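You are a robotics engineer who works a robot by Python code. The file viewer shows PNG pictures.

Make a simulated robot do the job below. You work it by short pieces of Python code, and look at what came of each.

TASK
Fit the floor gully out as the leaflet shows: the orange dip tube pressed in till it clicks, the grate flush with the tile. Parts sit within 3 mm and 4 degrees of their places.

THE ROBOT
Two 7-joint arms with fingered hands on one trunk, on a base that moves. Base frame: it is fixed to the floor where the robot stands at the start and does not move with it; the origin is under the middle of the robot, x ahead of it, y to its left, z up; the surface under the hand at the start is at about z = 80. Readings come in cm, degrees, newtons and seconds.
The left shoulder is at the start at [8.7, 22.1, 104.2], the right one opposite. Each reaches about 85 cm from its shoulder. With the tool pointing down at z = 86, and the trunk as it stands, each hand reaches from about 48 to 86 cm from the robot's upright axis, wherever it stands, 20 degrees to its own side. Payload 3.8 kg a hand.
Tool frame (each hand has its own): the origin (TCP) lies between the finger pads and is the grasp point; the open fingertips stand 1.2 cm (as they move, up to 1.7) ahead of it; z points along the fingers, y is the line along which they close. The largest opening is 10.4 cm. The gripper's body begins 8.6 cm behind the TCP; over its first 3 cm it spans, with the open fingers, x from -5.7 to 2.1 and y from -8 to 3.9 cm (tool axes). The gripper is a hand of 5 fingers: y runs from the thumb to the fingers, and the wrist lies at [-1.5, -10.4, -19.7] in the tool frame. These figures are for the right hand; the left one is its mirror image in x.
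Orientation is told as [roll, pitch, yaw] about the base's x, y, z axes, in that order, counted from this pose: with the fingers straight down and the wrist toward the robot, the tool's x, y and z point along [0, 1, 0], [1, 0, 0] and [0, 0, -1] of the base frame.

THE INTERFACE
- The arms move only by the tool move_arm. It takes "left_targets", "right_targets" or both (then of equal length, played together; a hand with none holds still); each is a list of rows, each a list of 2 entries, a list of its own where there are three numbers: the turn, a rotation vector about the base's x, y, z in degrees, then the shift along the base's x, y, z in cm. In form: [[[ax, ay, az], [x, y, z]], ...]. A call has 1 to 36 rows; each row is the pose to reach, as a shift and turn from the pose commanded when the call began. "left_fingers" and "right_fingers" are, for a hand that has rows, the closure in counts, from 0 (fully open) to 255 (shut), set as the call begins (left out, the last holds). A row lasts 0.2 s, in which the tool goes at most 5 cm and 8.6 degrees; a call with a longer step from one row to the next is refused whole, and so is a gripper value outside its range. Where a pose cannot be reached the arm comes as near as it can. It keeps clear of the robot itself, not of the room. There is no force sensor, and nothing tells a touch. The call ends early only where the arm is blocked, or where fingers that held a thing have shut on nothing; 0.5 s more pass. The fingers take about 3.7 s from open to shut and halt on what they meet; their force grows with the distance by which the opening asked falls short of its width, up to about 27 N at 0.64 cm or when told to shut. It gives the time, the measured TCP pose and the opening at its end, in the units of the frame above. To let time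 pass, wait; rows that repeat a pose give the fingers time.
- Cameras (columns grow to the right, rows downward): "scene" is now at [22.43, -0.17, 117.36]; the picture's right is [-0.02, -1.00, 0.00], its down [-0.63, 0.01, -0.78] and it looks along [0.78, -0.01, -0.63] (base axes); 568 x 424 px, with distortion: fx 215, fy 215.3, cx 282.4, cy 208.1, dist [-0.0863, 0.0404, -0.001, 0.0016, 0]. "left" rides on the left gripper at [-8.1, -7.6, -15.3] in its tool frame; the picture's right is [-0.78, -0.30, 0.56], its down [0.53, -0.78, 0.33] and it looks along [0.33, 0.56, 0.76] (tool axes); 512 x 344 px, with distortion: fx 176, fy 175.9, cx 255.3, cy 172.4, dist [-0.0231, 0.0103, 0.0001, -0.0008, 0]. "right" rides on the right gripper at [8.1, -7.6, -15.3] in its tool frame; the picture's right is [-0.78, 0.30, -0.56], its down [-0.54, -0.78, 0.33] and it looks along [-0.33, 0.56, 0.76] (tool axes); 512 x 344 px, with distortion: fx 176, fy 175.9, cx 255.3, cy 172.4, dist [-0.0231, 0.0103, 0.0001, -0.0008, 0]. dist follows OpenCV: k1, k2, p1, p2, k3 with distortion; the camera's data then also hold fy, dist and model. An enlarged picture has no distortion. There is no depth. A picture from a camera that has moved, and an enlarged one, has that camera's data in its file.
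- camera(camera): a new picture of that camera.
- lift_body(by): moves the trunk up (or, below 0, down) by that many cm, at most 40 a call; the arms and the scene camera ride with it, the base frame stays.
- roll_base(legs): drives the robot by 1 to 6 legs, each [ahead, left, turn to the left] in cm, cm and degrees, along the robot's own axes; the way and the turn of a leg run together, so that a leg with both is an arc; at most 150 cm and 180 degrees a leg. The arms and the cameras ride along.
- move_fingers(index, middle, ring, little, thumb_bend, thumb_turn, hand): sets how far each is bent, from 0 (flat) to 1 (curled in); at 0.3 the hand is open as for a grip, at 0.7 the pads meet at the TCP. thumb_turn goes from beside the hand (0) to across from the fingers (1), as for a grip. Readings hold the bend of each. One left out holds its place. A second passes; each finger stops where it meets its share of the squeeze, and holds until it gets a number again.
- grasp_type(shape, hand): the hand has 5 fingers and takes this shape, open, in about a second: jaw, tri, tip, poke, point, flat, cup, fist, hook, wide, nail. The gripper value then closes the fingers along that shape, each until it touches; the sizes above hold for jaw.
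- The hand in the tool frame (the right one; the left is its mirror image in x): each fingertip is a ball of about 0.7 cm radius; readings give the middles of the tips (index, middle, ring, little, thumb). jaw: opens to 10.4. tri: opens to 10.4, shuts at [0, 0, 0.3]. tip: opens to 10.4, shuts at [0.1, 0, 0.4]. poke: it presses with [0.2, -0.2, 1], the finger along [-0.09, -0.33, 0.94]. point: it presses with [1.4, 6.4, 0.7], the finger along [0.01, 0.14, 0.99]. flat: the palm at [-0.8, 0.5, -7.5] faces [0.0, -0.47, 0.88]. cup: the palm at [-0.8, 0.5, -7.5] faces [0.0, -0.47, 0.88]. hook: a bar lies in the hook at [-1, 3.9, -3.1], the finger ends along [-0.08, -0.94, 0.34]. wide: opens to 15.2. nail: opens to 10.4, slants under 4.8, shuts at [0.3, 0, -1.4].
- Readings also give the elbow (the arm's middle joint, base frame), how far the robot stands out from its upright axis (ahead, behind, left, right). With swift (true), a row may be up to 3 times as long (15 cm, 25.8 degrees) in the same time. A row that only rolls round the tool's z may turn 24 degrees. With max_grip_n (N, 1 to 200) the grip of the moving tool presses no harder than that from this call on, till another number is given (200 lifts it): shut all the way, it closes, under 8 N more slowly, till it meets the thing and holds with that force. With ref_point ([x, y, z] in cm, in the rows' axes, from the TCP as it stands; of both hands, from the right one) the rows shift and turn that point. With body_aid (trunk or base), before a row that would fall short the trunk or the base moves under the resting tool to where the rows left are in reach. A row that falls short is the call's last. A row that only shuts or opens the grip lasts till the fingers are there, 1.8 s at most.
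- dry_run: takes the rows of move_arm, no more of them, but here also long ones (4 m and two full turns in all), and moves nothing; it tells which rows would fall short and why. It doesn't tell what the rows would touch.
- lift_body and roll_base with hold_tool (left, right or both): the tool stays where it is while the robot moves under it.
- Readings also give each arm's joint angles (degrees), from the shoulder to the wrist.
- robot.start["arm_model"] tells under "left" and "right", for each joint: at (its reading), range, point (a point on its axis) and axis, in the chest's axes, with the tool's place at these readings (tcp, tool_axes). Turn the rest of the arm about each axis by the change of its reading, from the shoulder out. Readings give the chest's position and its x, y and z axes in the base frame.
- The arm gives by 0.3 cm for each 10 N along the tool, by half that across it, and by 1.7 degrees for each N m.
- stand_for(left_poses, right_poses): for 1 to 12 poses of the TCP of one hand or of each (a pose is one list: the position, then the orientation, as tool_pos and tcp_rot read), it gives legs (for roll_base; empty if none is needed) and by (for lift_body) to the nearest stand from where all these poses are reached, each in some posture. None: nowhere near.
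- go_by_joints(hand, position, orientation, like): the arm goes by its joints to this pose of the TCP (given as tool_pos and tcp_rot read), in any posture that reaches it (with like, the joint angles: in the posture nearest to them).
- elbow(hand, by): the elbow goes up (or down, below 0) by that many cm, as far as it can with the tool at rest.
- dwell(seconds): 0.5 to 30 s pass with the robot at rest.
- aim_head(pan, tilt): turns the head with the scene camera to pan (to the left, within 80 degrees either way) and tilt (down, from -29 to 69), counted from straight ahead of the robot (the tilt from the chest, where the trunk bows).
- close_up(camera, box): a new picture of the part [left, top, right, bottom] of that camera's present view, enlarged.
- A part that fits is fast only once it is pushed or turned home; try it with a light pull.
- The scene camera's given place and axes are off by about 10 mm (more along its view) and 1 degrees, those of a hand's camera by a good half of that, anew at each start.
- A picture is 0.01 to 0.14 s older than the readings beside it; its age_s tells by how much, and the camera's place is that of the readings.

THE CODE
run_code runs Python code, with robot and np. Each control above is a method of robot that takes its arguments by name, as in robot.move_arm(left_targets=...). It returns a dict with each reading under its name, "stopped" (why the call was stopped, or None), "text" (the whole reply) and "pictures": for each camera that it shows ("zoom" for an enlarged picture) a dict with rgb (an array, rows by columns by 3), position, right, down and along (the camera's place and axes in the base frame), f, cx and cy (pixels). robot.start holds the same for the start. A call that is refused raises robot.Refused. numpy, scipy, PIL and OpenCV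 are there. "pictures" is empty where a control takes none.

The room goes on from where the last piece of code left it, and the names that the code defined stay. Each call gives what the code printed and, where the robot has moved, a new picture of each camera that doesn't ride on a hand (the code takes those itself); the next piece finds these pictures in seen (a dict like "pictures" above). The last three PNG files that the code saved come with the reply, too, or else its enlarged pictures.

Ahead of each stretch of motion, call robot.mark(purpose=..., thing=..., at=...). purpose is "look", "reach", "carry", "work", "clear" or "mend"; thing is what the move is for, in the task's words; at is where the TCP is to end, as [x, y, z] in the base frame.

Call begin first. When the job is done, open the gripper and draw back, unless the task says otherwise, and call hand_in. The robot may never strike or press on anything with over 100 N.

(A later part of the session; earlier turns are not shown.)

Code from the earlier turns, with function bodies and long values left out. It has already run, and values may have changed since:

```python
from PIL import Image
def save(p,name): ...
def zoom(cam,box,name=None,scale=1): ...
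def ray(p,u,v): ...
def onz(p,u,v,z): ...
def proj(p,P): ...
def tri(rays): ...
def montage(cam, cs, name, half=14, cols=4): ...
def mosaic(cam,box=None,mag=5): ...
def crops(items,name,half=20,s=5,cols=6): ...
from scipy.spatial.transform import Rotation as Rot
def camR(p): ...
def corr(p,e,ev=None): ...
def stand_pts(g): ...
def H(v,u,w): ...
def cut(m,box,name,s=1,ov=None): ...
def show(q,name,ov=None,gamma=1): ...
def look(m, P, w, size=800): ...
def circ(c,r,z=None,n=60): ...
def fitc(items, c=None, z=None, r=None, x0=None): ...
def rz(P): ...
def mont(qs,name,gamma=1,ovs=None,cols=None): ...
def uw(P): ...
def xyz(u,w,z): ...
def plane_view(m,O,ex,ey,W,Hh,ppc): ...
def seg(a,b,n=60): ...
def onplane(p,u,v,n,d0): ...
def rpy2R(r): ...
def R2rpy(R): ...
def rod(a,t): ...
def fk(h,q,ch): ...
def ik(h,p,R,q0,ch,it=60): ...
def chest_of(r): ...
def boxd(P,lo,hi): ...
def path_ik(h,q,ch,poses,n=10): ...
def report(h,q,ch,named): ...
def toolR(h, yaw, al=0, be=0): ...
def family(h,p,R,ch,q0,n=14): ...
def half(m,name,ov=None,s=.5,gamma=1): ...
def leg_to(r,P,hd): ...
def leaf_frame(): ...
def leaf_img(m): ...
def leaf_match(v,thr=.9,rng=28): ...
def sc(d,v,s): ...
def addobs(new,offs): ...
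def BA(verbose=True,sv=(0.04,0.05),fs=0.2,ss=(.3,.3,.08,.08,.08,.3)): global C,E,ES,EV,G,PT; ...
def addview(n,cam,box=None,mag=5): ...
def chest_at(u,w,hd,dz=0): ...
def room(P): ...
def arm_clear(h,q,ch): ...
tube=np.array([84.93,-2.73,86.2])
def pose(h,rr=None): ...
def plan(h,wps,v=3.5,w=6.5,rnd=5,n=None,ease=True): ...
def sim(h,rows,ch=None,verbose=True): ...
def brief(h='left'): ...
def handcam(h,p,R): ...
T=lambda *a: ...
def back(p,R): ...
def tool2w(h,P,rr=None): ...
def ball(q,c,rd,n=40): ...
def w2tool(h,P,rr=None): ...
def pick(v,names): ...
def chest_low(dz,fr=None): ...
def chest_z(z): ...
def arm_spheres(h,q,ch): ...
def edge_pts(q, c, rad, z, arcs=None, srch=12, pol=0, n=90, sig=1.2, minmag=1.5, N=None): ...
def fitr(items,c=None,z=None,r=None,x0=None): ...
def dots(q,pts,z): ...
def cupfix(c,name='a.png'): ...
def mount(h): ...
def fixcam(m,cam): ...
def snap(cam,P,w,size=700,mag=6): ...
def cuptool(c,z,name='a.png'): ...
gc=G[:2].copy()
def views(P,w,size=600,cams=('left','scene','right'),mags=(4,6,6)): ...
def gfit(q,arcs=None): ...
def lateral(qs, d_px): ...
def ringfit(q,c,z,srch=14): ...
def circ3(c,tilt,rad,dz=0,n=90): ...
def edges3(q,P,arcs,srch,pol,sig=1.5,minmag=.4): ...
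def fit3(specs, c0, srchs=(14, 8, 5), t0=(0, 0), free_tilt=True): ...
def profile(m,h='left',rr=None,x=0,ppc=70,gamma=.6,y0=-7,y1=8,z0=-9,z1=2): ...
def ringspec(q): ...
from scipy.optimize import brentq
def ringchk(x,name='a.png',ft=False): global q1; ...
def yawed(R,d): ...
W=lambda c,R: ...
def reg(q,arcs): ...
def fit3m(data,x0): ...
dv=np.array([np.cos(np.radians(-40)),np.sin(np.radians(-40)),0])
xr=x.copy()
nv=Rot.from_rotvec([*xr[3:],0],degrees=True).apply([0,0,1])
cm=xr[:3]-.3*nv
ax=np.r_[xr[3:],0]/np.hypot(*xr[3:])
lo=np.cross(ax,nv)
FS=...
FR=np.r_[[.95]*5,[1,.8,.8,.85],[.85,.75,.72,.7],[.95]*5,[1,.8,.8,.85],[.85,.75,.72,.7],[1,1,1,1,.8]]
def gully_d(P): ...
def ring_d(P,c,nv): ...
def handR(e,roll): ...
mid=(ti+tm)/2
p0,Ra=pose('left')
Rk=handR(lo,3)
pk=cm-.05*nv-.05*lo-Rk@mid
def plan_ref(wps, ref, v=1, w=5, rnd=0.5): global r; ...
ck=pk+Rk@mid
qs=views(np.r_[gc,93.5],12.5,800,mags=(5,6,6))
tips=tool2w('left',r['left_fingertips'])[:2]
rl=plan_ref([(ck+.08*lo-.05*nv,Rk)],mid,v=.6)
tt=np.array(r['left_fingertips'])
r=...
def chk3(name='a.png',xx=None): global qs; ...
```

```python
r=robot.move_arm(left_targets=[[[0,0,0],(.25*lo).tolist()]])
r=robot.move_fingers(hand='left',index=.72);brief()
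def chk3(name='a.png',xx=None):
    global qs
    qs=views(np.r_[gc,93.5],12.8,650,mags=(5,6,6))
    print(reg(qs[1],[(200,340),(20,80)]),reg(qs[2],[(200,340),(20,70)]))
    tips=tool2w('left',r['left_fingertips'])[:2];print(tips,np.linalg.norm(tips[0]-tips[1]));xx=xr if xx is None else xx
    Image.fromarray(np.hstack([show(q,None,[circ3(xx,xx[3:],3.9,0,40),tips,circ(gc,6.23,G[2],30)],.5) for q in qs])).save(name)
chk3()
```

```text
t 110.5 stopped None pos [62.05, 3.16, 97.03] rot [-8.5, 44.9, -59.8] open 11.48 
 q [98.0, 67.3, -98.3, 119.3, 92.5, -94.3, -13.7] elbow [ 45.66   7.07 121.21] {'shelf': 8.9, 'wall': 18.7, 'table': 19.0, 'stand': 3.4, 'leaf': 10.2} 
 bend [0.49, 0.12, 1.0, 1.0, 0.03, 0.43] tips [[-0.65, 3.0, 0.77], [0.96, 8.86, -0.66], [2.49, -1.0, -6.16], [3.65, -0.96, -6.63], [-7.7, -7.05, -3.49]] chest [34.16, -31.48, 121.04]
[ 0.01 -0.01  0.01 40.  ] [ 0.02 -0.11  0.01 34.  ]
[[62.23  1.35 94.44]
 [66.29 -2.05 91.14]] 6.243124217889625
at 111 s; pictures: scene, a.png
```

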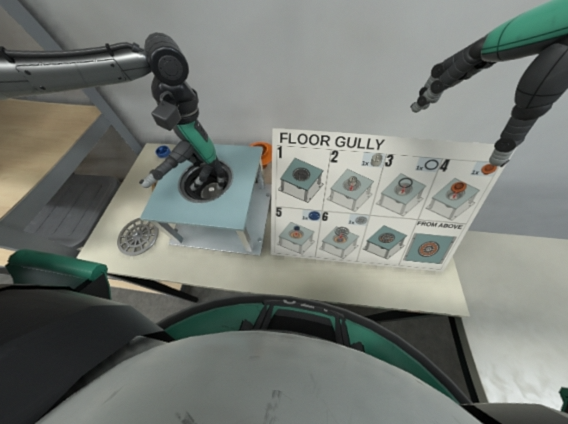

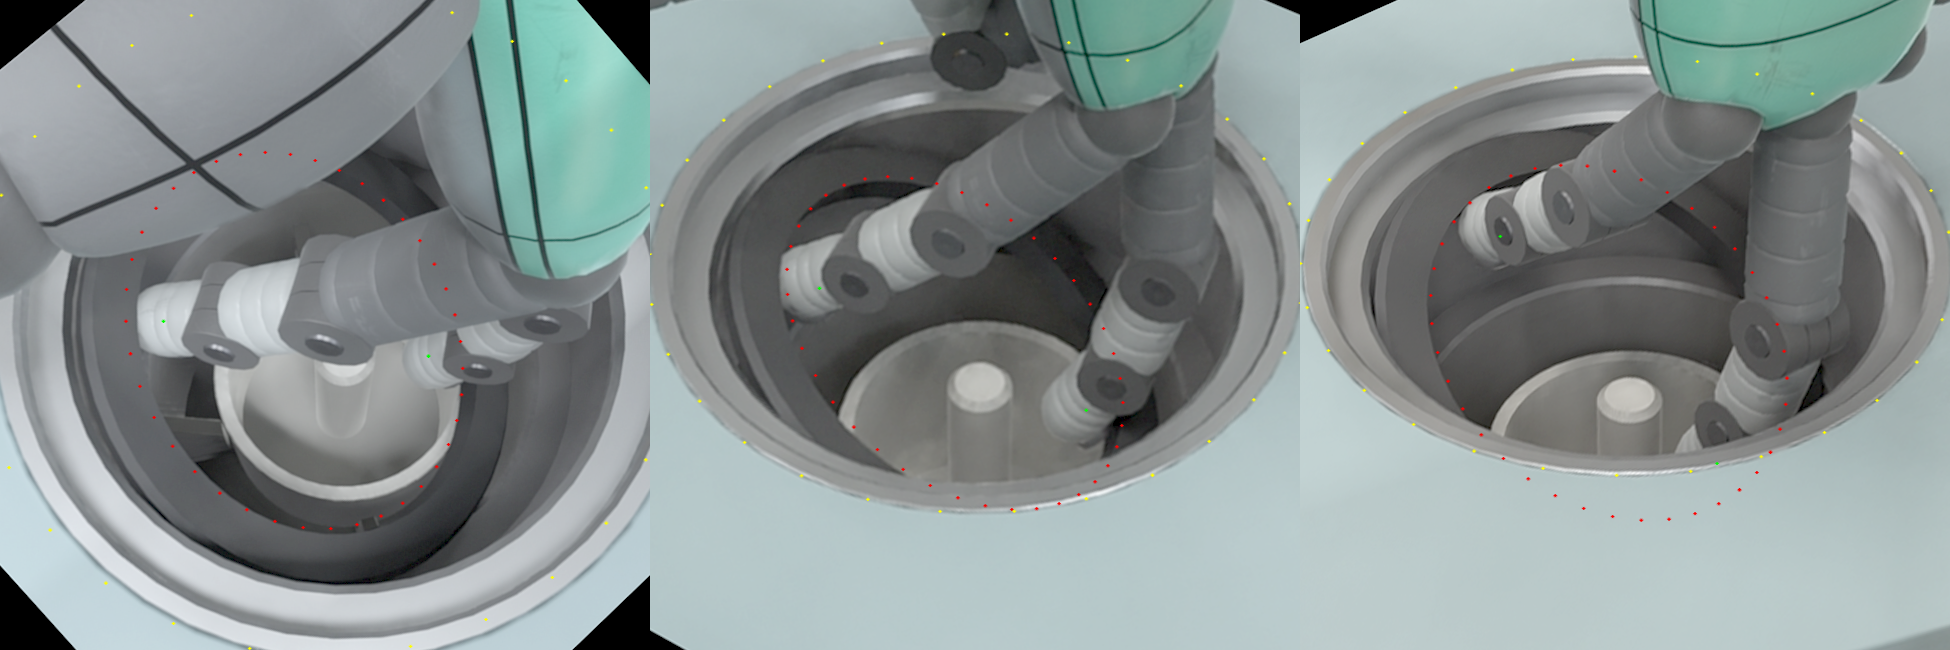

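```python
p0,Ra=pose('left');ref=w2tool('left',cm);print(ref)
rot=lambda d:Rot.from_rotvec(-ax*d,degrees=True).as_matrix()@Ra
rl=plan_ref([(np.r_[gc,93.35],rot(4)),(np.r_[gc,93.2]+.04*dv,rot(16)),(np.r_[gc,91.9]+.04*dv,rot(31))],ref,v=.35,w=3.5,rnd=.15);sim('left',rl)
for a,t in rl:
    P=FS@(Rot.from_rotvec(a,degrees=True).as_matrix()@Ra).T+p0+t;print('%.2f'%((gully_d(P)-FR).min()),end=' | ')
r=robot.move_arm(left_targets=rl);brief()
chk3(xx=np.r_[gc,92.2,0,0])
```

```text
[0.19 5.82 0.07]
left 12 rows; err 0.0 [ 93.  94. -99. 131.  93. -62. -32.] {'shelf': 6.4, 'wall': 18.8, 'table': 18.1, 'stand': 2.5, 'leaf': 10.2}
0.15 | 0.26 | 0.29 | 0.44 | 0.54 | 0.60 | 0.64 | 0.62 | 0.53 | 0.44 | 0.40 | 0.37 | t 113.4 stopped None pos [61.23, 3.99, 93.55] rot [2.3, 15.3, -54.3] open 11.43 
 q [92.1, 94.3, -97.9, 131.4, 92.7, -62.1, -32.2] elbow [ 32.6   11.44 120.29] {'shelf': 8.4, 'wall': 23.7, 'table': 18.1, 'stand': 2.6, 'leaf': 14.4} 
 bend [0.49, 0.11, 1.0, 1.0, 0.03, 0.43] tips [[-0.65, 3.0, 0.77], [0.87, 9.0, -0.71], [2.49, -1.0, -6.16], [3.65, -0.96, -6.63], [-7.7, -7.05, -3.49]] chest [34.17, -31.48, 121.04]
[ 0.    0.    0.01 46.  ] [ 0.02 -0.11  0.01 42.  ]
[[62.29  1.45 91.99]
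 [67.09 -2.73 91.89]] 6.3640238843046415
at 113 s; pictures: scene, a.png
```

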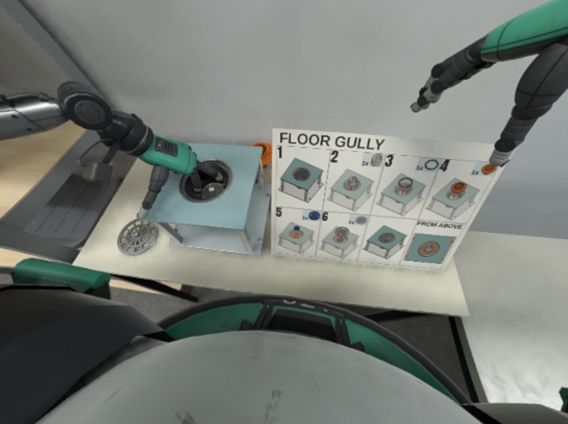

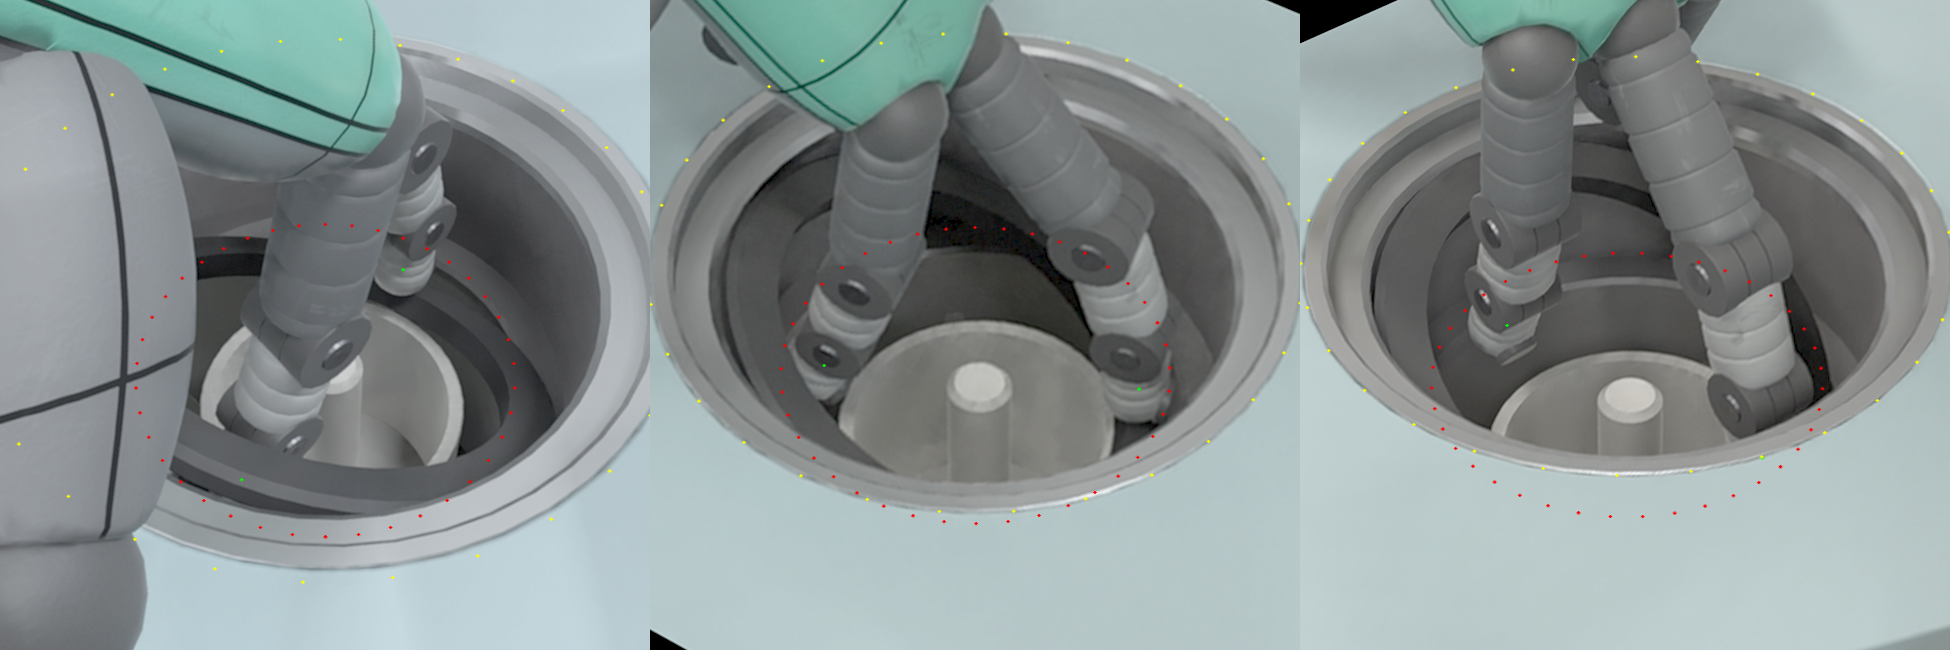

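```python
qs=views(np.r_[gc,93.5],12.5,1000,mags=(5,6,6))
print(reg(qs[0],[(245,310),(30,60)]),reg(qs[1],[(200,340),(20,80)]),reg(qs[2],[(200,340),(20,70)]))
for q,n in zip(qs,'def'): show(q,n+'.png',None,.45)
```

```text
[ 0.18 -0.14  0.    4.  ] [ 0.    0.    0.01 46.  ] [ 0.01 -0.12  0.01 42.  ]
at 113 s; pictures: d.png, e.png, f.png
```

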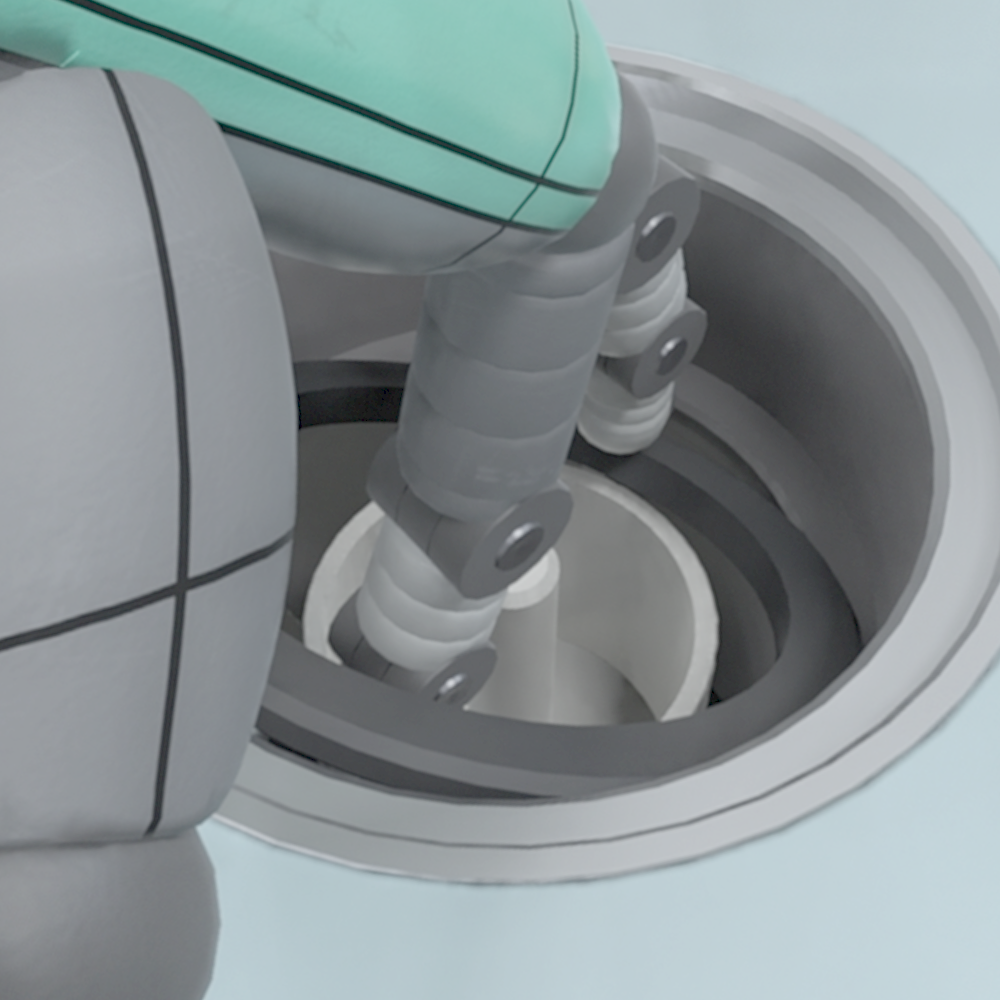

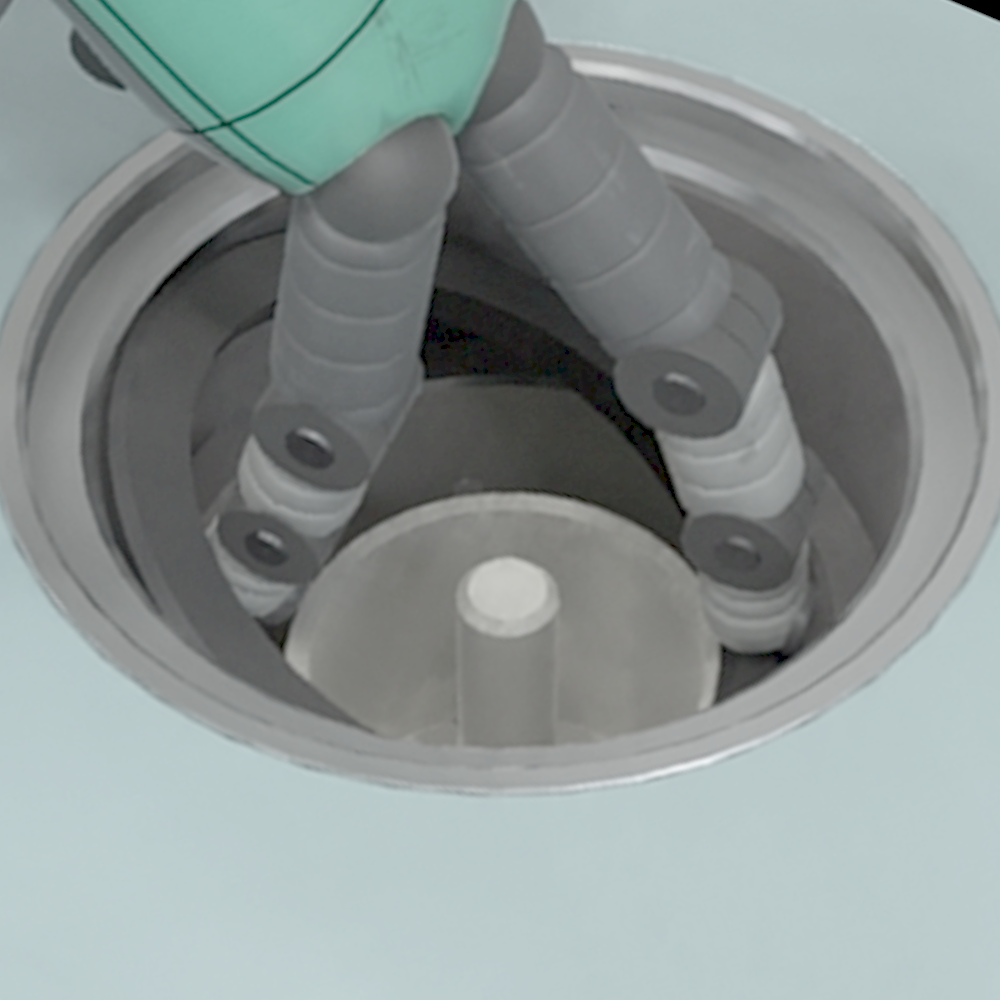

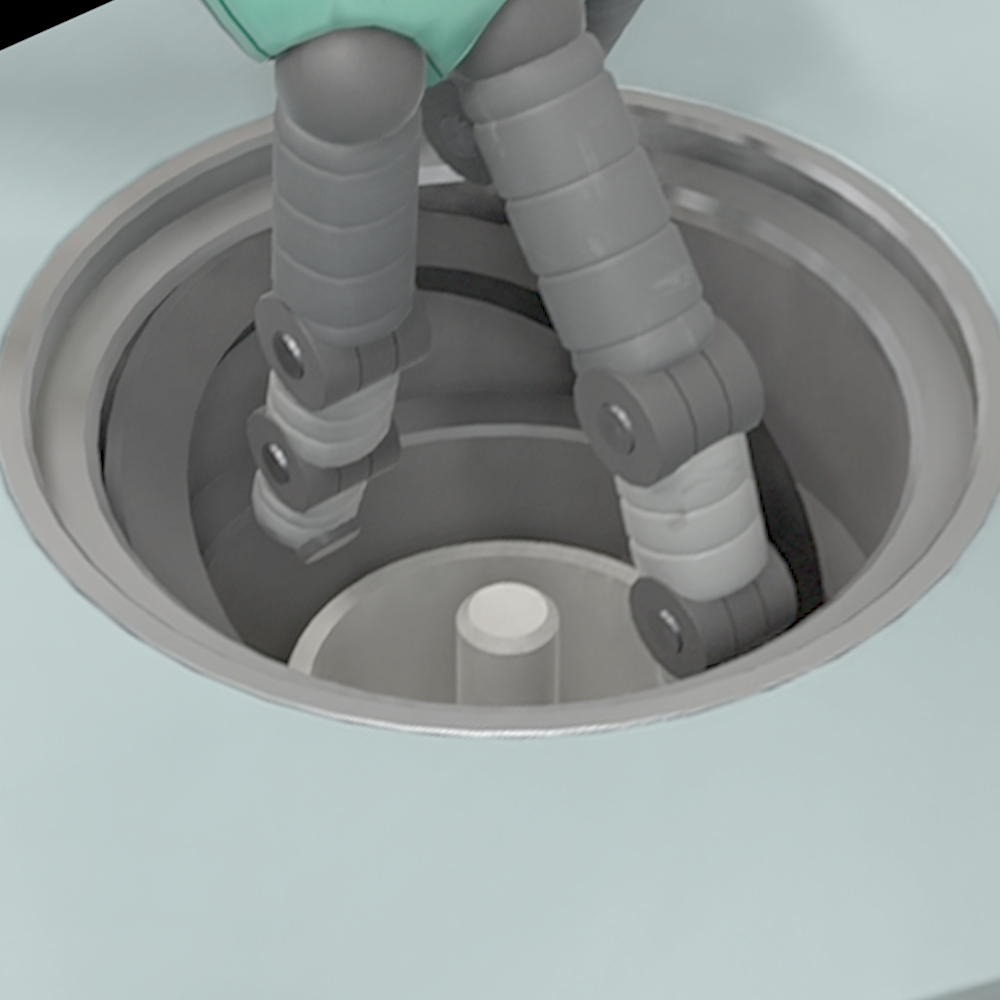

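```python
data=[(qs[0],[(305,648),(340,665),(480,713),(550,725),(620,725),(680,716),(740,693),(778,655),(789,618),(778,570),(740,521),(690,480),(300,393),(400,386)],3.9,0),
(qs[1],[(190,440),(200,515),(240,600),(290,668),(370,732),(215,353),(270,306),(440,286)],3.9,0),(qs[2],[(187,480),(205,570),(245,648),(215,368),(255,320),(420,264),(480,275),(535,292)],3.9,0)]
x,e=fit3m(data,xr);print(x,e,np.hypot(*x[3:]),x[:2]-gc)
for nm,rad,dz in [('top mid',4.35,0),('outer',4.87,-.3),('inner bot',3.9,-.6)]:
    P=circ3(x,x[3:],rad,dz,360)
    for i in (P[:,2].argmax(),P[:,2].argmin()):
        d=P[i,:2]-gc;print(nm,P[i],'r %.2f az %.0f'%(np.hypot(*d),np.degrees(np.arctan2(d[1],d[0]))))
for xx in (xr,x):
  for dz in (0,-.6):
    P=circ3(xx,xx[3:],4.87,dz,24);print(dz,gully_d(P).round(2))
```

```text
[64.37 -0.32 92.94 17.24 20.76] [1.5 0.3 0.5 1.  0.4 0.8 0.2 0.4 0.7 1.4 0.4 0.6 0.1 0.1 0.5 0.7 1.1 2.3
 1.8 0.9 2.2 1.5 0.4 1.2 0.  0.3 0.5 2.6 0.8 0.6] 26.98606278551373 [-0.24  0.24]
top mid [61.4   2.17 94.91] r 4.21 az 140
top mid [67.34 -2.81 90.97] r 3.54 az -40
outer [60.94  2.56 94.88] r 4.81 az 140
outer [67.59 -3.02 90.46] r 3.87 az -40
inner bot [61.5   2.09 94.17] r 4.08 az 140
inner bot [66.82 -2.38 90.64] r 2.87 az -39
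0 [-0.02  0.47  0.3   0.15  0.1   0.13  0.23  0.42  0.72  0.87  0.85  0.64
  0.33  0.19  0.11  0.1   0.18  0.35  0.32  0.04  0.26  0.37  0.35  0.21]
-0.6 [ 0.18 -0.04  0.37  0.15  0.02 -0.01  0.02  0.1   0.18  0.29  0.26  0.16
  0.07  0.   -0.02  0.04  0.19  0.38 -0.06  0.27  0.54  0.61  0.64  0.48]
0 [ 0.09  0.44  0.25  0.12  0.05  0.05  0.11  0.19  0.27  0.36  0.35  0.27
  0.21  0.14  0.1   0.13  0.22  0.37  0.38 -0.01  0.12  0.19  0.17  0.04]
-0.6 [ 0.04 -0.02  0.31  0.11 -0.02 -0.07 -0.07 -0.03  0.01  0.05  0.05  0.03
 -0.01 -0.03 -0.    0.08  0.23  0.33 -0.1   0.16  0.36  0.46  0.43  0.28]
at 113 s; pictures: none, as the robot has not moved
```

```python
xr=x.copy();nv=Rot.from_rotvec([*xr[3:],0],degrees=True).apply([0,0,1]);cm=xr[:3]-.3*nv
ax=np.r_[xr[3:],0]/np.hypot(*xr[3:]);lo=np.cross(ax,nv)
p0,Ra=pose('left');m0=tool2w('left',mid)[0]
robot.mark(purpose='mend',thing='black sealing ring',at=[60.5,-4,94.5])
rl=plan_ref([(m0+[0,0,4.3],Ra)],mid,v=1.8)
r=robot.move_arm(left_targets=rl,max_grip_n=10);brief()
r=robot.move_fingers(hand='left',index=.46,middle=.03)
R1=T(34,27,4);rl=plan_ref([(np.r_[gc,97.3],R1)],np.array([.2,7.3,-.7]),v=1,w=6);sim('left',rl)
d=robot.dry_run(left_targets=rl);print(d['text'])
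if d['text'].startswith('every'):
    r=robot.move_arm(left_targets=rl);brief()
```

```text
t 114.8 stopped None pos [61.16, 3.95, 97.87] rot [2.3, 15.3, -54.2] open 11.52 
 q [95.1, 95.2, -92.5, 132.4, 97.7, -68.6, -31.5] elbow [ 32.15  11.38 120.62] {'shelf': 8.7, 'wall': 23.8, 'table': 22.4, 'stand': 6.8, 'leaf': 14.7} 
 bend [0.49, 0.11, 1.0, 1.0, 0.03, 0.43] tips [[-0.65, 3.0, 0.77], [0.87, 9.0, -0.71], [2.49, -1.0, -6.16], [3.65, -0.96, -6.63], [-7.7, -7.05, -3.49]] chest [34.16, -31.48, 121.04]
left 18 rows; err 0.6 [ 81.  76. -73. 143.  81. -99.  87.] {'shelf': 6.4, 'wall': 23.9, 'table': 22.4, 'stand': 6.8, 'leaf': 11.1}
left hand would fall short: row 9, 10, 11, 12, 13, 14, 15 (row 9: joint 4 at its end (1 is at the shoulder); short by 0.4 cm and 3.0 degrees; another posture of the arm reaches the last pose; with body_aid the robot looks for a place from which the rows are in reach)
left fingertips at the last pose, as now bent (base frame): [[62.1, -3.2, 97.5], [66.6, 1.8, 96.8], [59.6, -1.8, 106.1], [59.3, -0.8, 106.6], [59.8, -14.0, 105.8]]
at 116 s; pictures: scene
```

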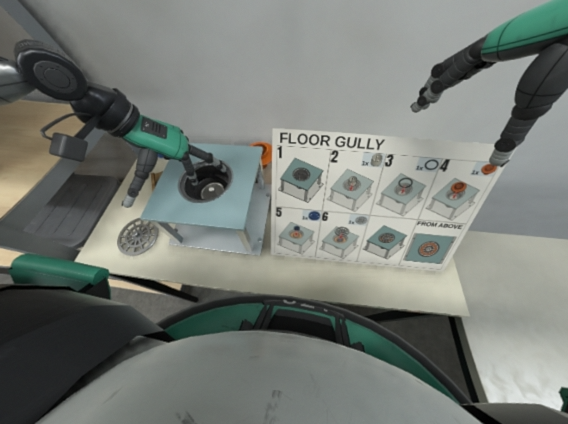

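```python
ch=chest_z(128)
report('left',r['left_joint angles'],ch,[('hold',*pose('left')),('mid',np.r_[gc,97.3]-T(-5,22,4)@[.2,7.3,-.7],T(-5,22,4)),('turn',np.r_[gc,97.3]-R1@[.2,7.3,-.7],R1),('in',np.r_[gc,91.3]-R1@[.2,7.3,-.7],R1),('ot',tube+[0,0,14],T(-70)),('tube',tube,T(-70)),('g',[64.6,-.5,93],T(-50)),('ob',[77.7,32,99],T(15)),('blue',[77.7,32,82.3],T(15)),('g',[64.6,-.5,94],T(-40)),('ogr',[49.5,18.3,98],T(-30)),('grate',[49.5,18.3,82],T(-30))])
report('right',r['right_joint angles'],ch,[('hold',*pose('right'))])
```

```text
l hold err 0.0 [  86.   88. -102.  125.   91.  -58.  -33.] elbow [ 33.  11. 127.] {'stand': 6.8}
  l mid err 0.0 [  87.   87. -101.  141.   66.  -72.   40.] elbow [ 34.  11. 127.] {}
  l turn err 0.0 [ 87.  73. -99. 137.  71. -86.  88.] elbow [ 41.   8. 127.] {'shelf': 7.5}
  l in err 0.0 [  81.   70. -104.  133.   62.  -79.   90.] elbow [ 42.   8. 125.] {'stand': 2.3, 'leaf': 7.2}
  l ot err 0.0 [ 80.  43. -87.  67. 118. -65. -66.] elbow [ 52.  -2. 124.] {'wall': 3.1}
  l tube err 0.0 [ 66.  33. -87.  50. 120. -58. -81.] elbow [ 52.  -6. 118.] {'wall': 3.1, 'stand': 3.9}
  l g err 0.0 [ 70.  84. -96. 119.  98. -36. -38.] elbow [ 35.  11. 126.] {'shelf': 7.7, 'stand': 2.2}
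  l ob err 0.0 [ 78.  72. -91.  68.  92. -41.  -1.] elbow [ 41.   8. 126.] {'shelf': 6.4, 'wall': 2.3}
  l blue err 0.0 [ 58.  55. -87.  42. 111. -25. -23.] elbow [ 45.   3. 118.] {'shelf': 6.6, 'wall': 2.3, 'table': 7.1, 'stand': 6.7}
  l g err 0.0 [ 68.  87. -94. 124.  85. -33. -19.] elbow [ 34.  11. 126.] {'stand': 3.2}
  l ogr err 0.0 [ 74. 123. -99. 118. 125. -45. -69.] elbow [ 17.   9. 131.] {'shelf': 5.6}
  l grate err 0.0 [  86.  104. -134.  100.  143.  -27.  -95.] elbow [ 24.  11. 126.] {'shelf': 6.2, 'table': 6.8}
  r hold err 0.0 [  74.   78.  -62.  137.  -96.   66. -158.] elbow [ 31. -90. 127.] {}
at 116 s; pictures: none, as the robot has not moved
```

```python
r=robot.lift_body(by=7,hold_tool='left');brief()
tt=np.array(r['left_fingertips']);mid2=(tt[0]+tt[1])/2
rl=plan_ref([(np.r_[gc,96.8],R1)],np.array([.2,7.3,-.7]),v=1,w=7);sim('left',rl)
d=robot.dry_run(left_targets=rl);print(d['text'])
if d['text'].startswith('every'):
    r=robot.move_arm(left_targets=rl);brief()
chk3()
```

```text
t 117.9 stopped None pos [61.23, 3.89, 97.6] rot [2.3, 15.4, -54.3] open 12.99 
 q [85.0, 90.1, -99.1, 127.0, 90.1, -57.6, -32.7] elbow [ 33.41  11.29 127.31] {'shelf': 8.1, 'wall': 23.7, 'table': 22.3, 'stand': 6.7, 'leaf': 14.8} 
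 bend [0.38, 0.03, 1.0, 1.0, 0.02, 0.44] tips [[-0.72, 4.75, 0.5], [1.03, 10.27, -1.57], [2.49, -1.0, -6.16], [3.65, -0.96, -6.63], [-7.67, -7.06, -3.54]] chest [32.65, -31.67, 128.12]
left 15 rows; err 0.0 [ 86.  74. -97. 138.  69. -87.  88.] {'shelf': 6.7, 'wall': 23.9, 'table': 22.3, 'stand': 6.7, 'leaf': 10.9}
every row is in reach
left fingertips at the last pose, as now bent (base frame): [[62.7, -2.8, 97.1], [66.5, 1.9, 96.5], [59.5, -1.8, 105.9], [59.2, -0.7, 106.3], [59.7, -14.0, 105.6]]
t 121.2 stopped None pos [59.19, -4.54, 99.71] rot [4.5, 26.9, 36.2] open 12.56 
 q [90.6, 73.8, -101.8, 138.5, 69.9, -85.4, 88.8] elbow [ 41.25   8.4  127.48] {'shelf': 7.2, 'wall': 26.7, 'table': 23.6, 'stand': 8.0, 'leaf': 11.0} 
 bend [0.42, 0.03, 1.0, 1.0, 0.02, 0.44] tips [[-0.62, 4.31, 0.46], [1.03, 10.27, -1.57], [2.49, -1.0, -6.16], [3.65, -0.96, -6.63], [-7.67, -7.06, -3.54]] chest [32.63, -31.68, 128.16]
[ 0.02  0.    0.01 33.  ] [ 0.07 -0.04  0.01 36.  ]
[[62.45 -2.88 97.31]
 [66.65  2.04 96.53]] 6.508840142452414
at 121 s; pictures: scene, a.png
```

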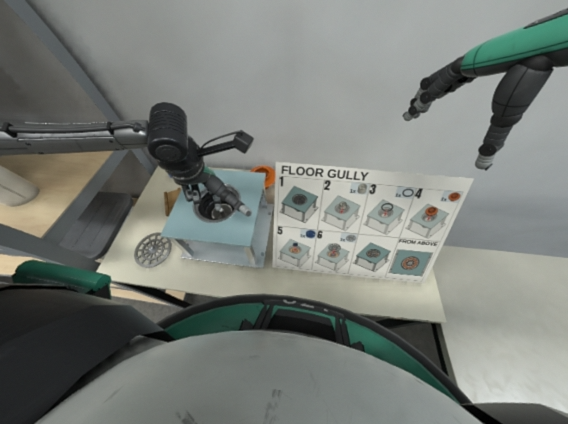

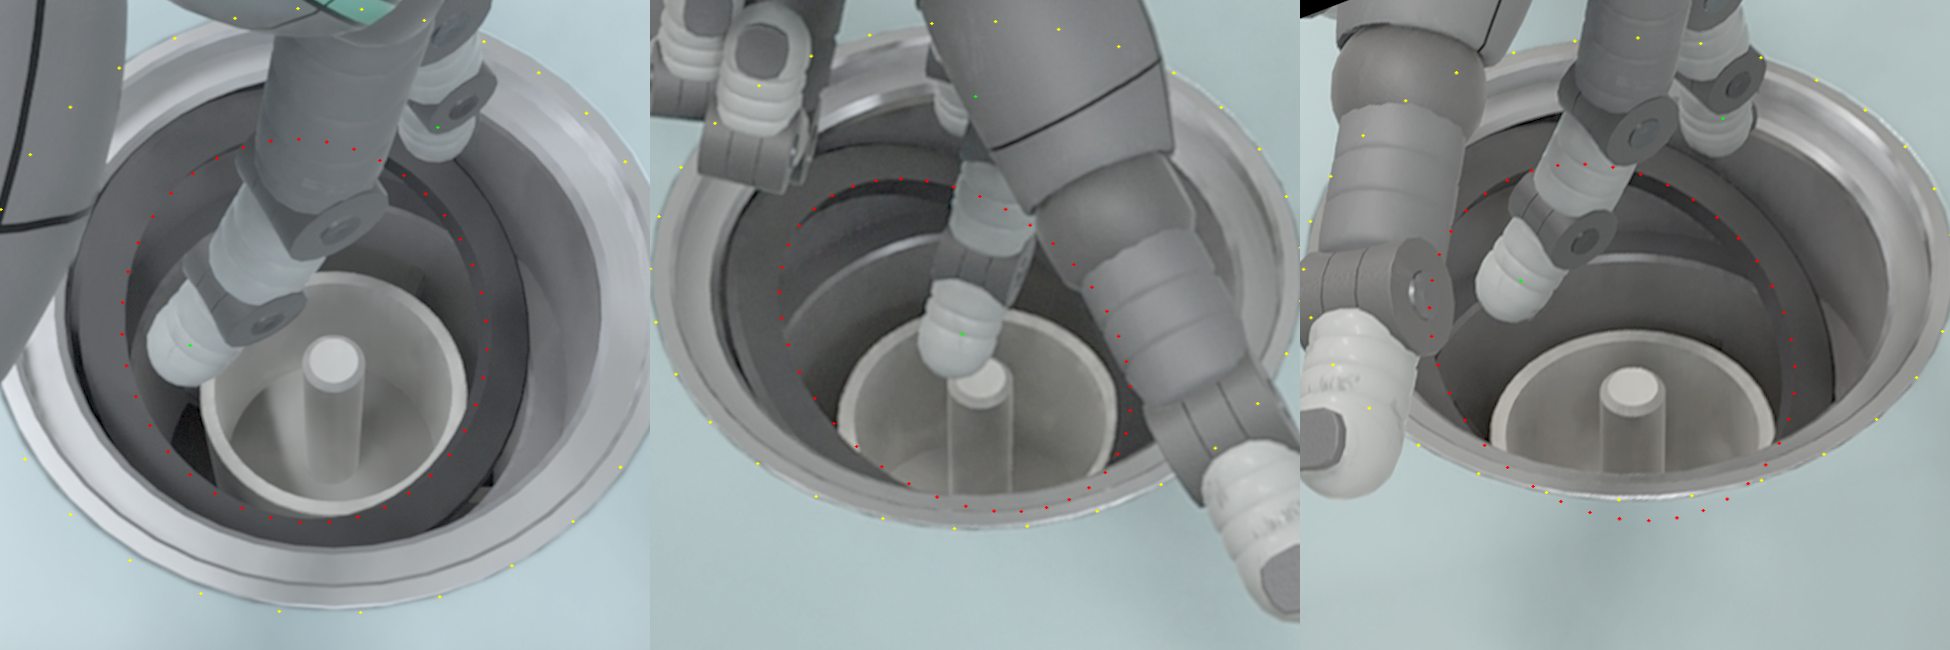

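```python
p0,Ra=pose('left')
for q,a in [(qs[0],(462,105)),(qs[2],(442,87)),(qs[0],(445,35))]: print(w2tool('left',onplane(q,*a,Ra[:,0],Ra[:,0]@p0+.25)))
for q,a in [(qs[0],(266,323)),(qs[2],(284,240)),(qs[0],(336,232)),(qs[2],(343,130))]: print(w2tool('left',onplane(q,*a,Ra[:,0],Ra[:,0]@p0-1.5)))
r=robot.move_fingers(hand='left',index=.34);brief()
ti=np.array([-.65,5.4,.45]);tm=np.array([1.03,10.27,-1.57]);tic=np.array([-.62,4.1,.5])
def fsph(ti,iD,iP): return np.vstack([seg([-1.2,2.9,-7.6],iP,5),seg(iP,iD,4),seg(iD,ti,4),seg([1,3,-7.9],[1.1,7.1,-5.05],5),seg([1.1,7.1,-5.05],[1.05,9.05,-3.15],4),seg([1.05,9.05,-3.15],tm,4),[[3,2.1,-3.6],[2.7,-.3,-3.9],[4.6,1.5,-4.6],[4,-.5,-4.9],[-7.7,-7,-3.55]]])
FS=fsph(ti,[-.7,5.2,-1.15],[-.9,4.55,-3.5])
al=brentq(lambda a:(T(34,a,4)@(tm-tic))[2],0,35);d=T(34,al,4)@(tm-tic);yw=34+np.degrees(np.arctan2(ax[1],ax[0])-np.arctan2(d[1],d[0]));R2=T(yw,al,4);print(al,yw)
dv=np.r_[lo[:2],0]/np.hypot(*lo[:2]);c2=np.r_[gc,0]+.15*dv
for rr_,z in [(2.85,93),(2.85,92.2),(2.85,91.35),(3.1,91.35),(3.25,91.35),(3.35,91.35)]:
    P=(FS-tm)@R2.T+c2+rr_*ax+[0,0,z];print(rr_,z,'gully %.2f (%d) ring %.2f'%((gully_d(P)-FR).min(),(gully_d(P)-FR).argmin(),(ring_d(P,cm,nv)-FR).min()))
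rl=plan_ref([(c2+2.8*ax+[0,0,94.2],R2),(c2+2.8*ax+[0,0,91.8],R2),(c2+3.05*ax+[0,0,91.3],R2)],tm,v=.6,w=2.5,rnd=.2);sim('left',rl);print(robot.dry_run(left_targets=rl)['text'])
```

```text
[ 0.25  9.05 -3.21]
[ 0.25  9.23 -2.92]
[ 0.25  7.29 -5.06]
[-1.5   4.45 -1.27]
[-1.5   4.32 -1.13]
[-1.5   4.69 -3.37]
[-1.5   4.46 -3.53]
t 122.5 stopped None pos [59.19, -4.52, 99.71] rot [4.4, 26.8, 36.0] open 13.38 
 q [90.6, 73.9, -101.8, 138.5, 69.8, -85.4, 88.6] elbow [ 41.25   8.4  127.48] {'shelf': 7.1, 'wall': 26.6, 'table': 23.6, 'stand': 8.0, 'leaf': 11.0} 
 bend [0.35, 0.03, 1.0, 1.0, 0.02, 0.44] tips [[-0.6, 5.29, 0.41], [1.03, 10.27, -1.57], [2.49, -1.0, -6.16], [3.65, -0.96, -6.63], [-7.67, -7.06, -3.54]] chest [32.62, -31.68, 128.16]
19.562154386639094 36.01812145271469
2.85 93 gully 1.39 (12) ring 0.38
2.85 92.2 gully 0.76 (26) ring 0.24
2.85 91.35 gully -0.09 (12) ring 0.26
3.1 91.35 gully -0.07 (12) ring 0.16
3.25 91.35 gully -0.02 (12) ring 0.05
3.35 91.35 gully 0.02 (12) ring -0.04
left 11 rows; err 0.0 [  83.   69. -109.  139.   50.  -81.  101.] {'shelf': 7.2, 'wall': 26.8, 'table': 17.5, 'stand': 1.9, 'leaf': 8.1}
every row is in reach
left fingertips at the last pose, as now bent (base frame): [[63.2, -2.8, 91.0], [66.5, 1.5, 91.2], [58.7, -3.0, 99.5], [58.3, -2.0, 100.0], [59.3, -15.1, 98.4]]
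at 123 s; pictures: scene
```

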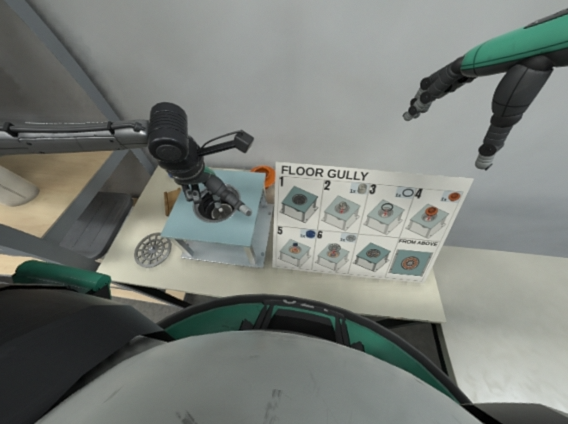

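```python
R2=T(yw,21,4);FS=fsph(ti,[-.7,5.2,-1.15],[-.9,4.55,-3.5])
rl=plan_ref([(c2+2.8*ax+[0,0,94.2],R2),(c2+2.8*ax+[0,0,91.9],R2),(c2+3.25*ax+[0,0,91.45],R2)],tm,v=.6,w=2.5,rnd=.2)
r=robot.move_arm(left_targets=rl);brief();chk3()
```

```text
t 125.0 stopped None pos [59.24, -5.21, 93.52] rot [4.2, 21.3, 37.3] open 13.44 
 q [82.3, 70.2, -107.2, 138.1, 52.6, -81.2, 98.1] elbow [ 42.73   8.1  125.1 ] {'shelf': 7.9, 'wall': 27.6, 'table': 17.9, 'stand': 2.3, 'leaf': 8.0} 
 bend [0.34, 0.03, 1.0, 1.0, 0.02, 0.44] tips [[-0.61, 5.43, 0.38], [1.03, 10.27, -1.57], [2.49, -1.0, -6.16], [3.65, -0.96, -6.63], [-7.67, -7.06, -3.54]] chest [32.63, -31.68, 128.16]
[ 0.01 -0.    0.01 28.  ] [ 0.05 -0.05  0.01 36.  ]
[[63.49 -2.7  91.15]
 [66.77  1.68 91.32]] 5.469707487608458
at 125 s; pictures: scene, a.png
```

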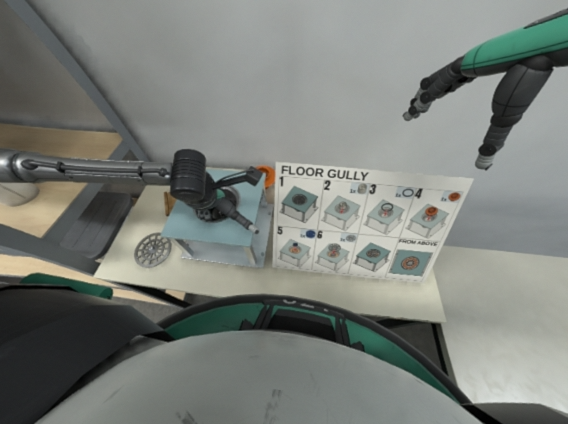

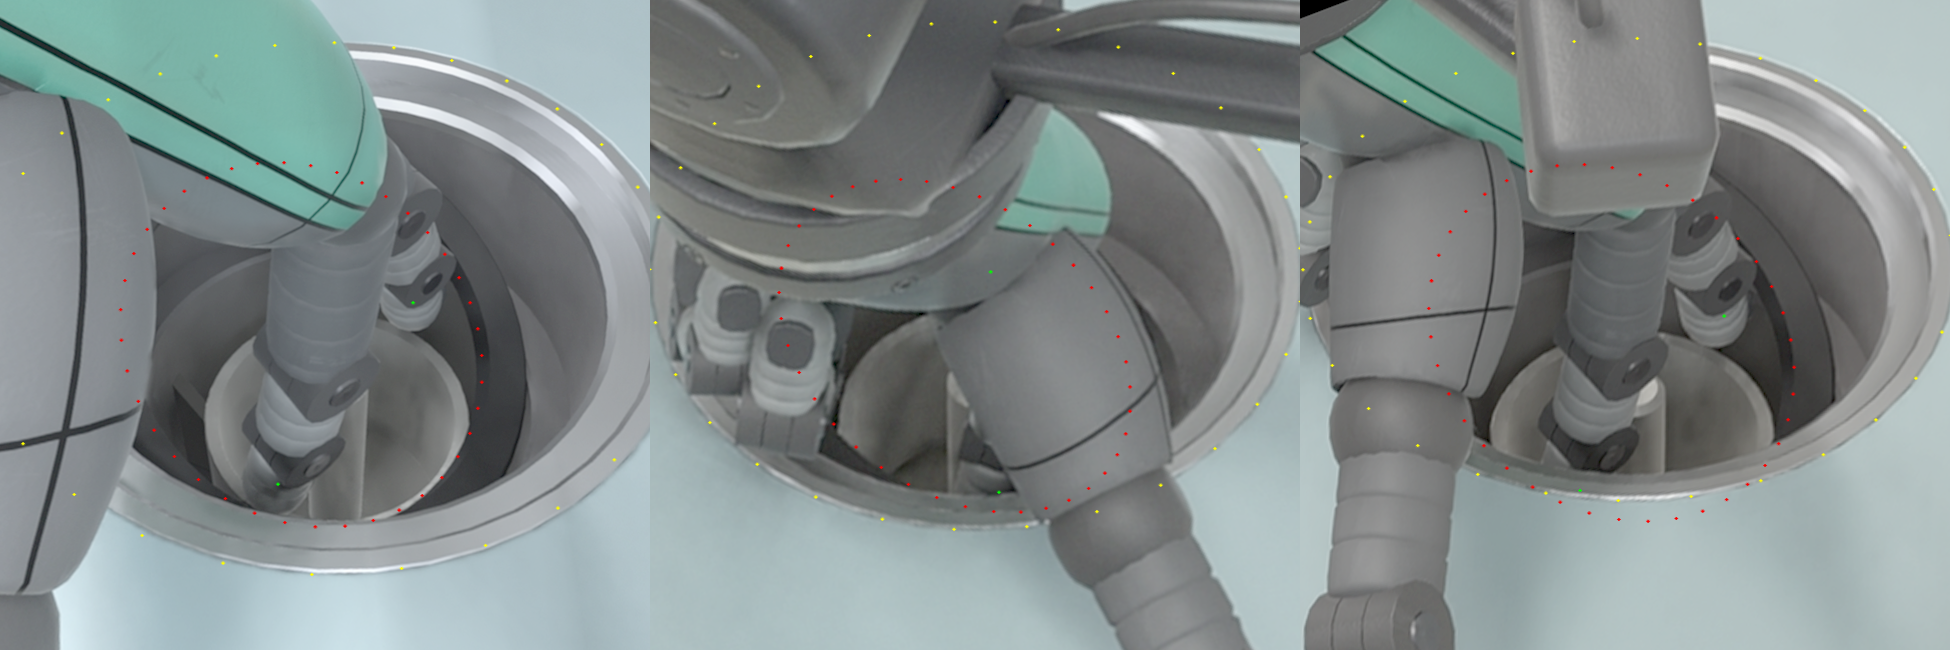

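```python
r=robot.move_arm(left_targets=[[[0,0,0],(.33*ax+[0,0,.15]).tolist()]])
r=robot.move_fingers(hand='left',index=.7)
def span(): tt=np.array(r['left_fingertips']);return np.linalg.norm(tt[0]-tt[1])
brief();print(span())
r=robot.dwell(seconds=1);brief();print(span());chk3()
```

```text
t 127.1 stopped None pos [59.42, -4.96, 93.71] rot [4.3, 21.3, 37.6] open 12.01 
 q [82.5, 70.4, -106.9, 137.7, 53.0, -81.1, 97.7] elbow [ 42.65   8.11 125.2 ] {'shelf': 7.8, 'wall': 27.3, 'table': 18.0, 'stand': 2.4, 'leaf': 7.8} 
 bend [0.45, 0.03, 1.0, 1.0, 0.02, 0.44] tips [[-0.86, 3.72, 0.74], [1.33, 10.15, -1.51], [2.49, -1.0, -6.16], [3.65, -0.96, -6.63], [-7.67, -7.06, -3.54]] chest [32.63, -31.67, 128.16]
7.155662093754847
t 128.1 stopped None pos [59.46, -4.94, 93.72] rot [4.3, 21.3, 37.5] open 11.62 
 q [82.5, 70.4, -106.9, 137.7, 53.0, -81.1, 97.7] elbow [ 42.65   8.11 125.2 ] {'shelf': 7.8, 'wall': 27.3, 'table': 18.0, 'stand': 2.4, 'leaf': 7.8} 
 bend [0.48, 0.04, 1.0, 1.0, 0.02, 0.44] tips [[-0.86, 3.16, 0.73], [1.1, 10.01, -1.47], [2.49, -1.0, -6.16], [3.65, -0.96, -6.63], [-7.67, -7.06, -3.54]] chest [32.64, -31.65, 128.16]
7.456815674267401
[ 0.01 -0.    0.01 31.  ] [ 0.02 -0.11  0.01 37.  ]
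[[62.06 -3.96 91.83]
 [66.7   1.86 91.53]] 7.456815674267402
at 128 s; pictures: scene, a.png
```

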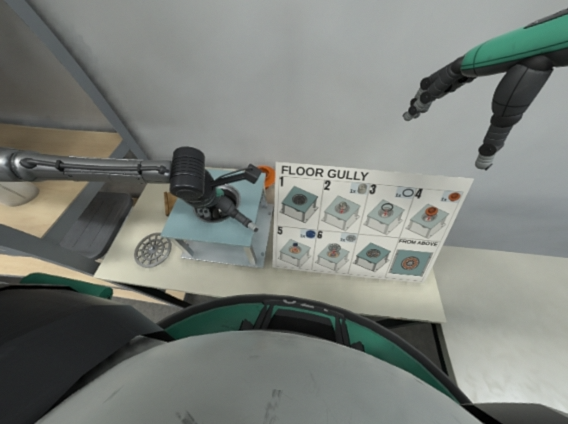

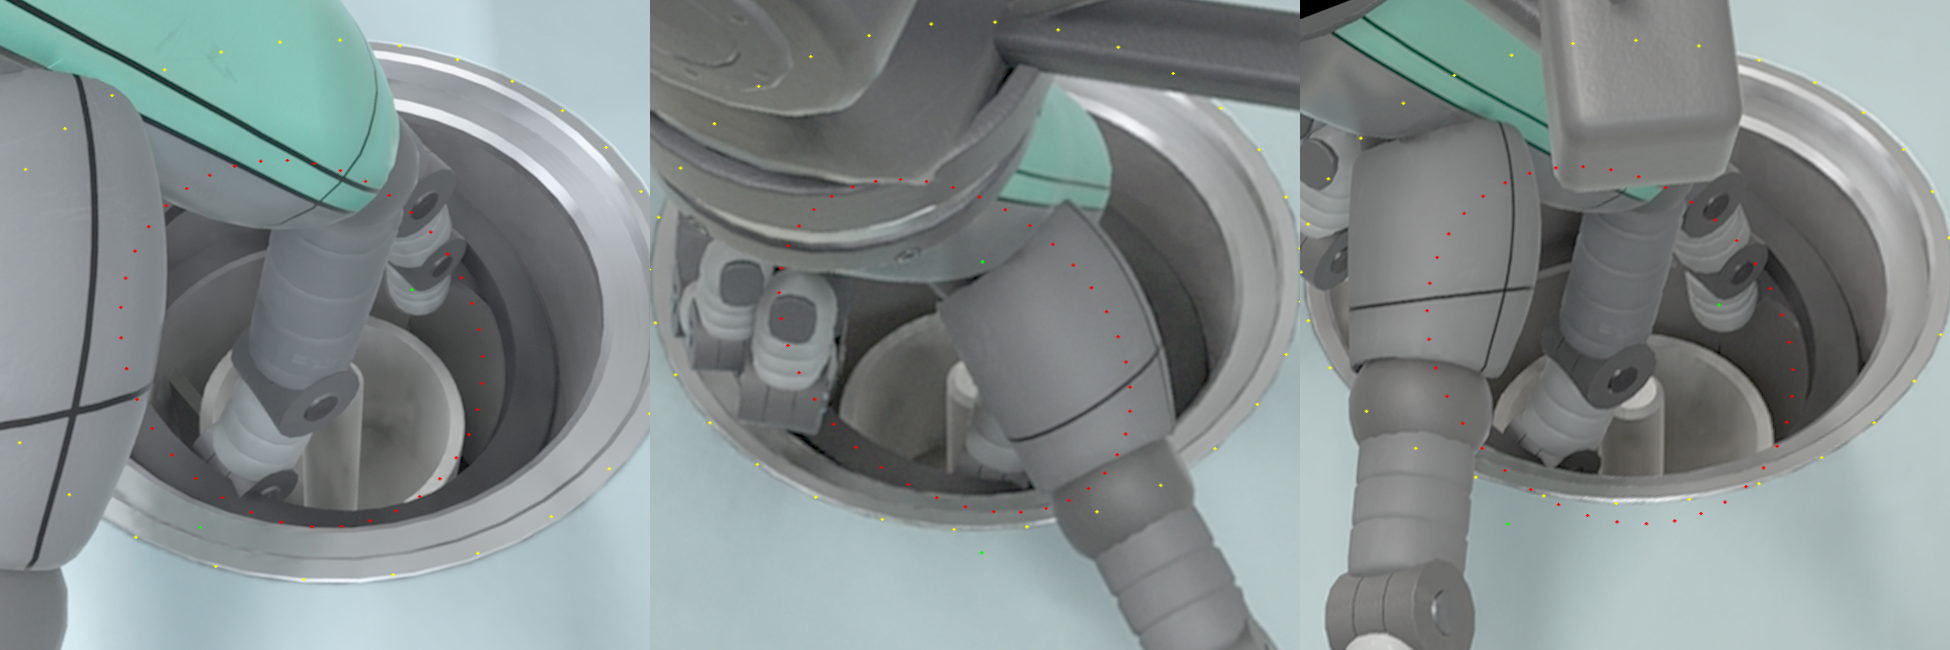

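```python
qs=views(np.r_[gc,93.5],12.5,1000,mags=(5,6,6))
print(reg(qs[0],[(225,320),(20,80)]),reg(qs[1],[(200,280),(0,60)]),reg(qs[2],[(230,340),(10,65)]))
for q,n in zip(qs,'def'): show(q,n+'.png',None,.45)
```

```text
[ 0.12 -0.07  0.01 33.  ] [-0.02  0.01  0.01 24.  ] [ 0.01 -0.11  0.01 37.  ]
at 128 s; pictures: d.png, e.png, f.png
```

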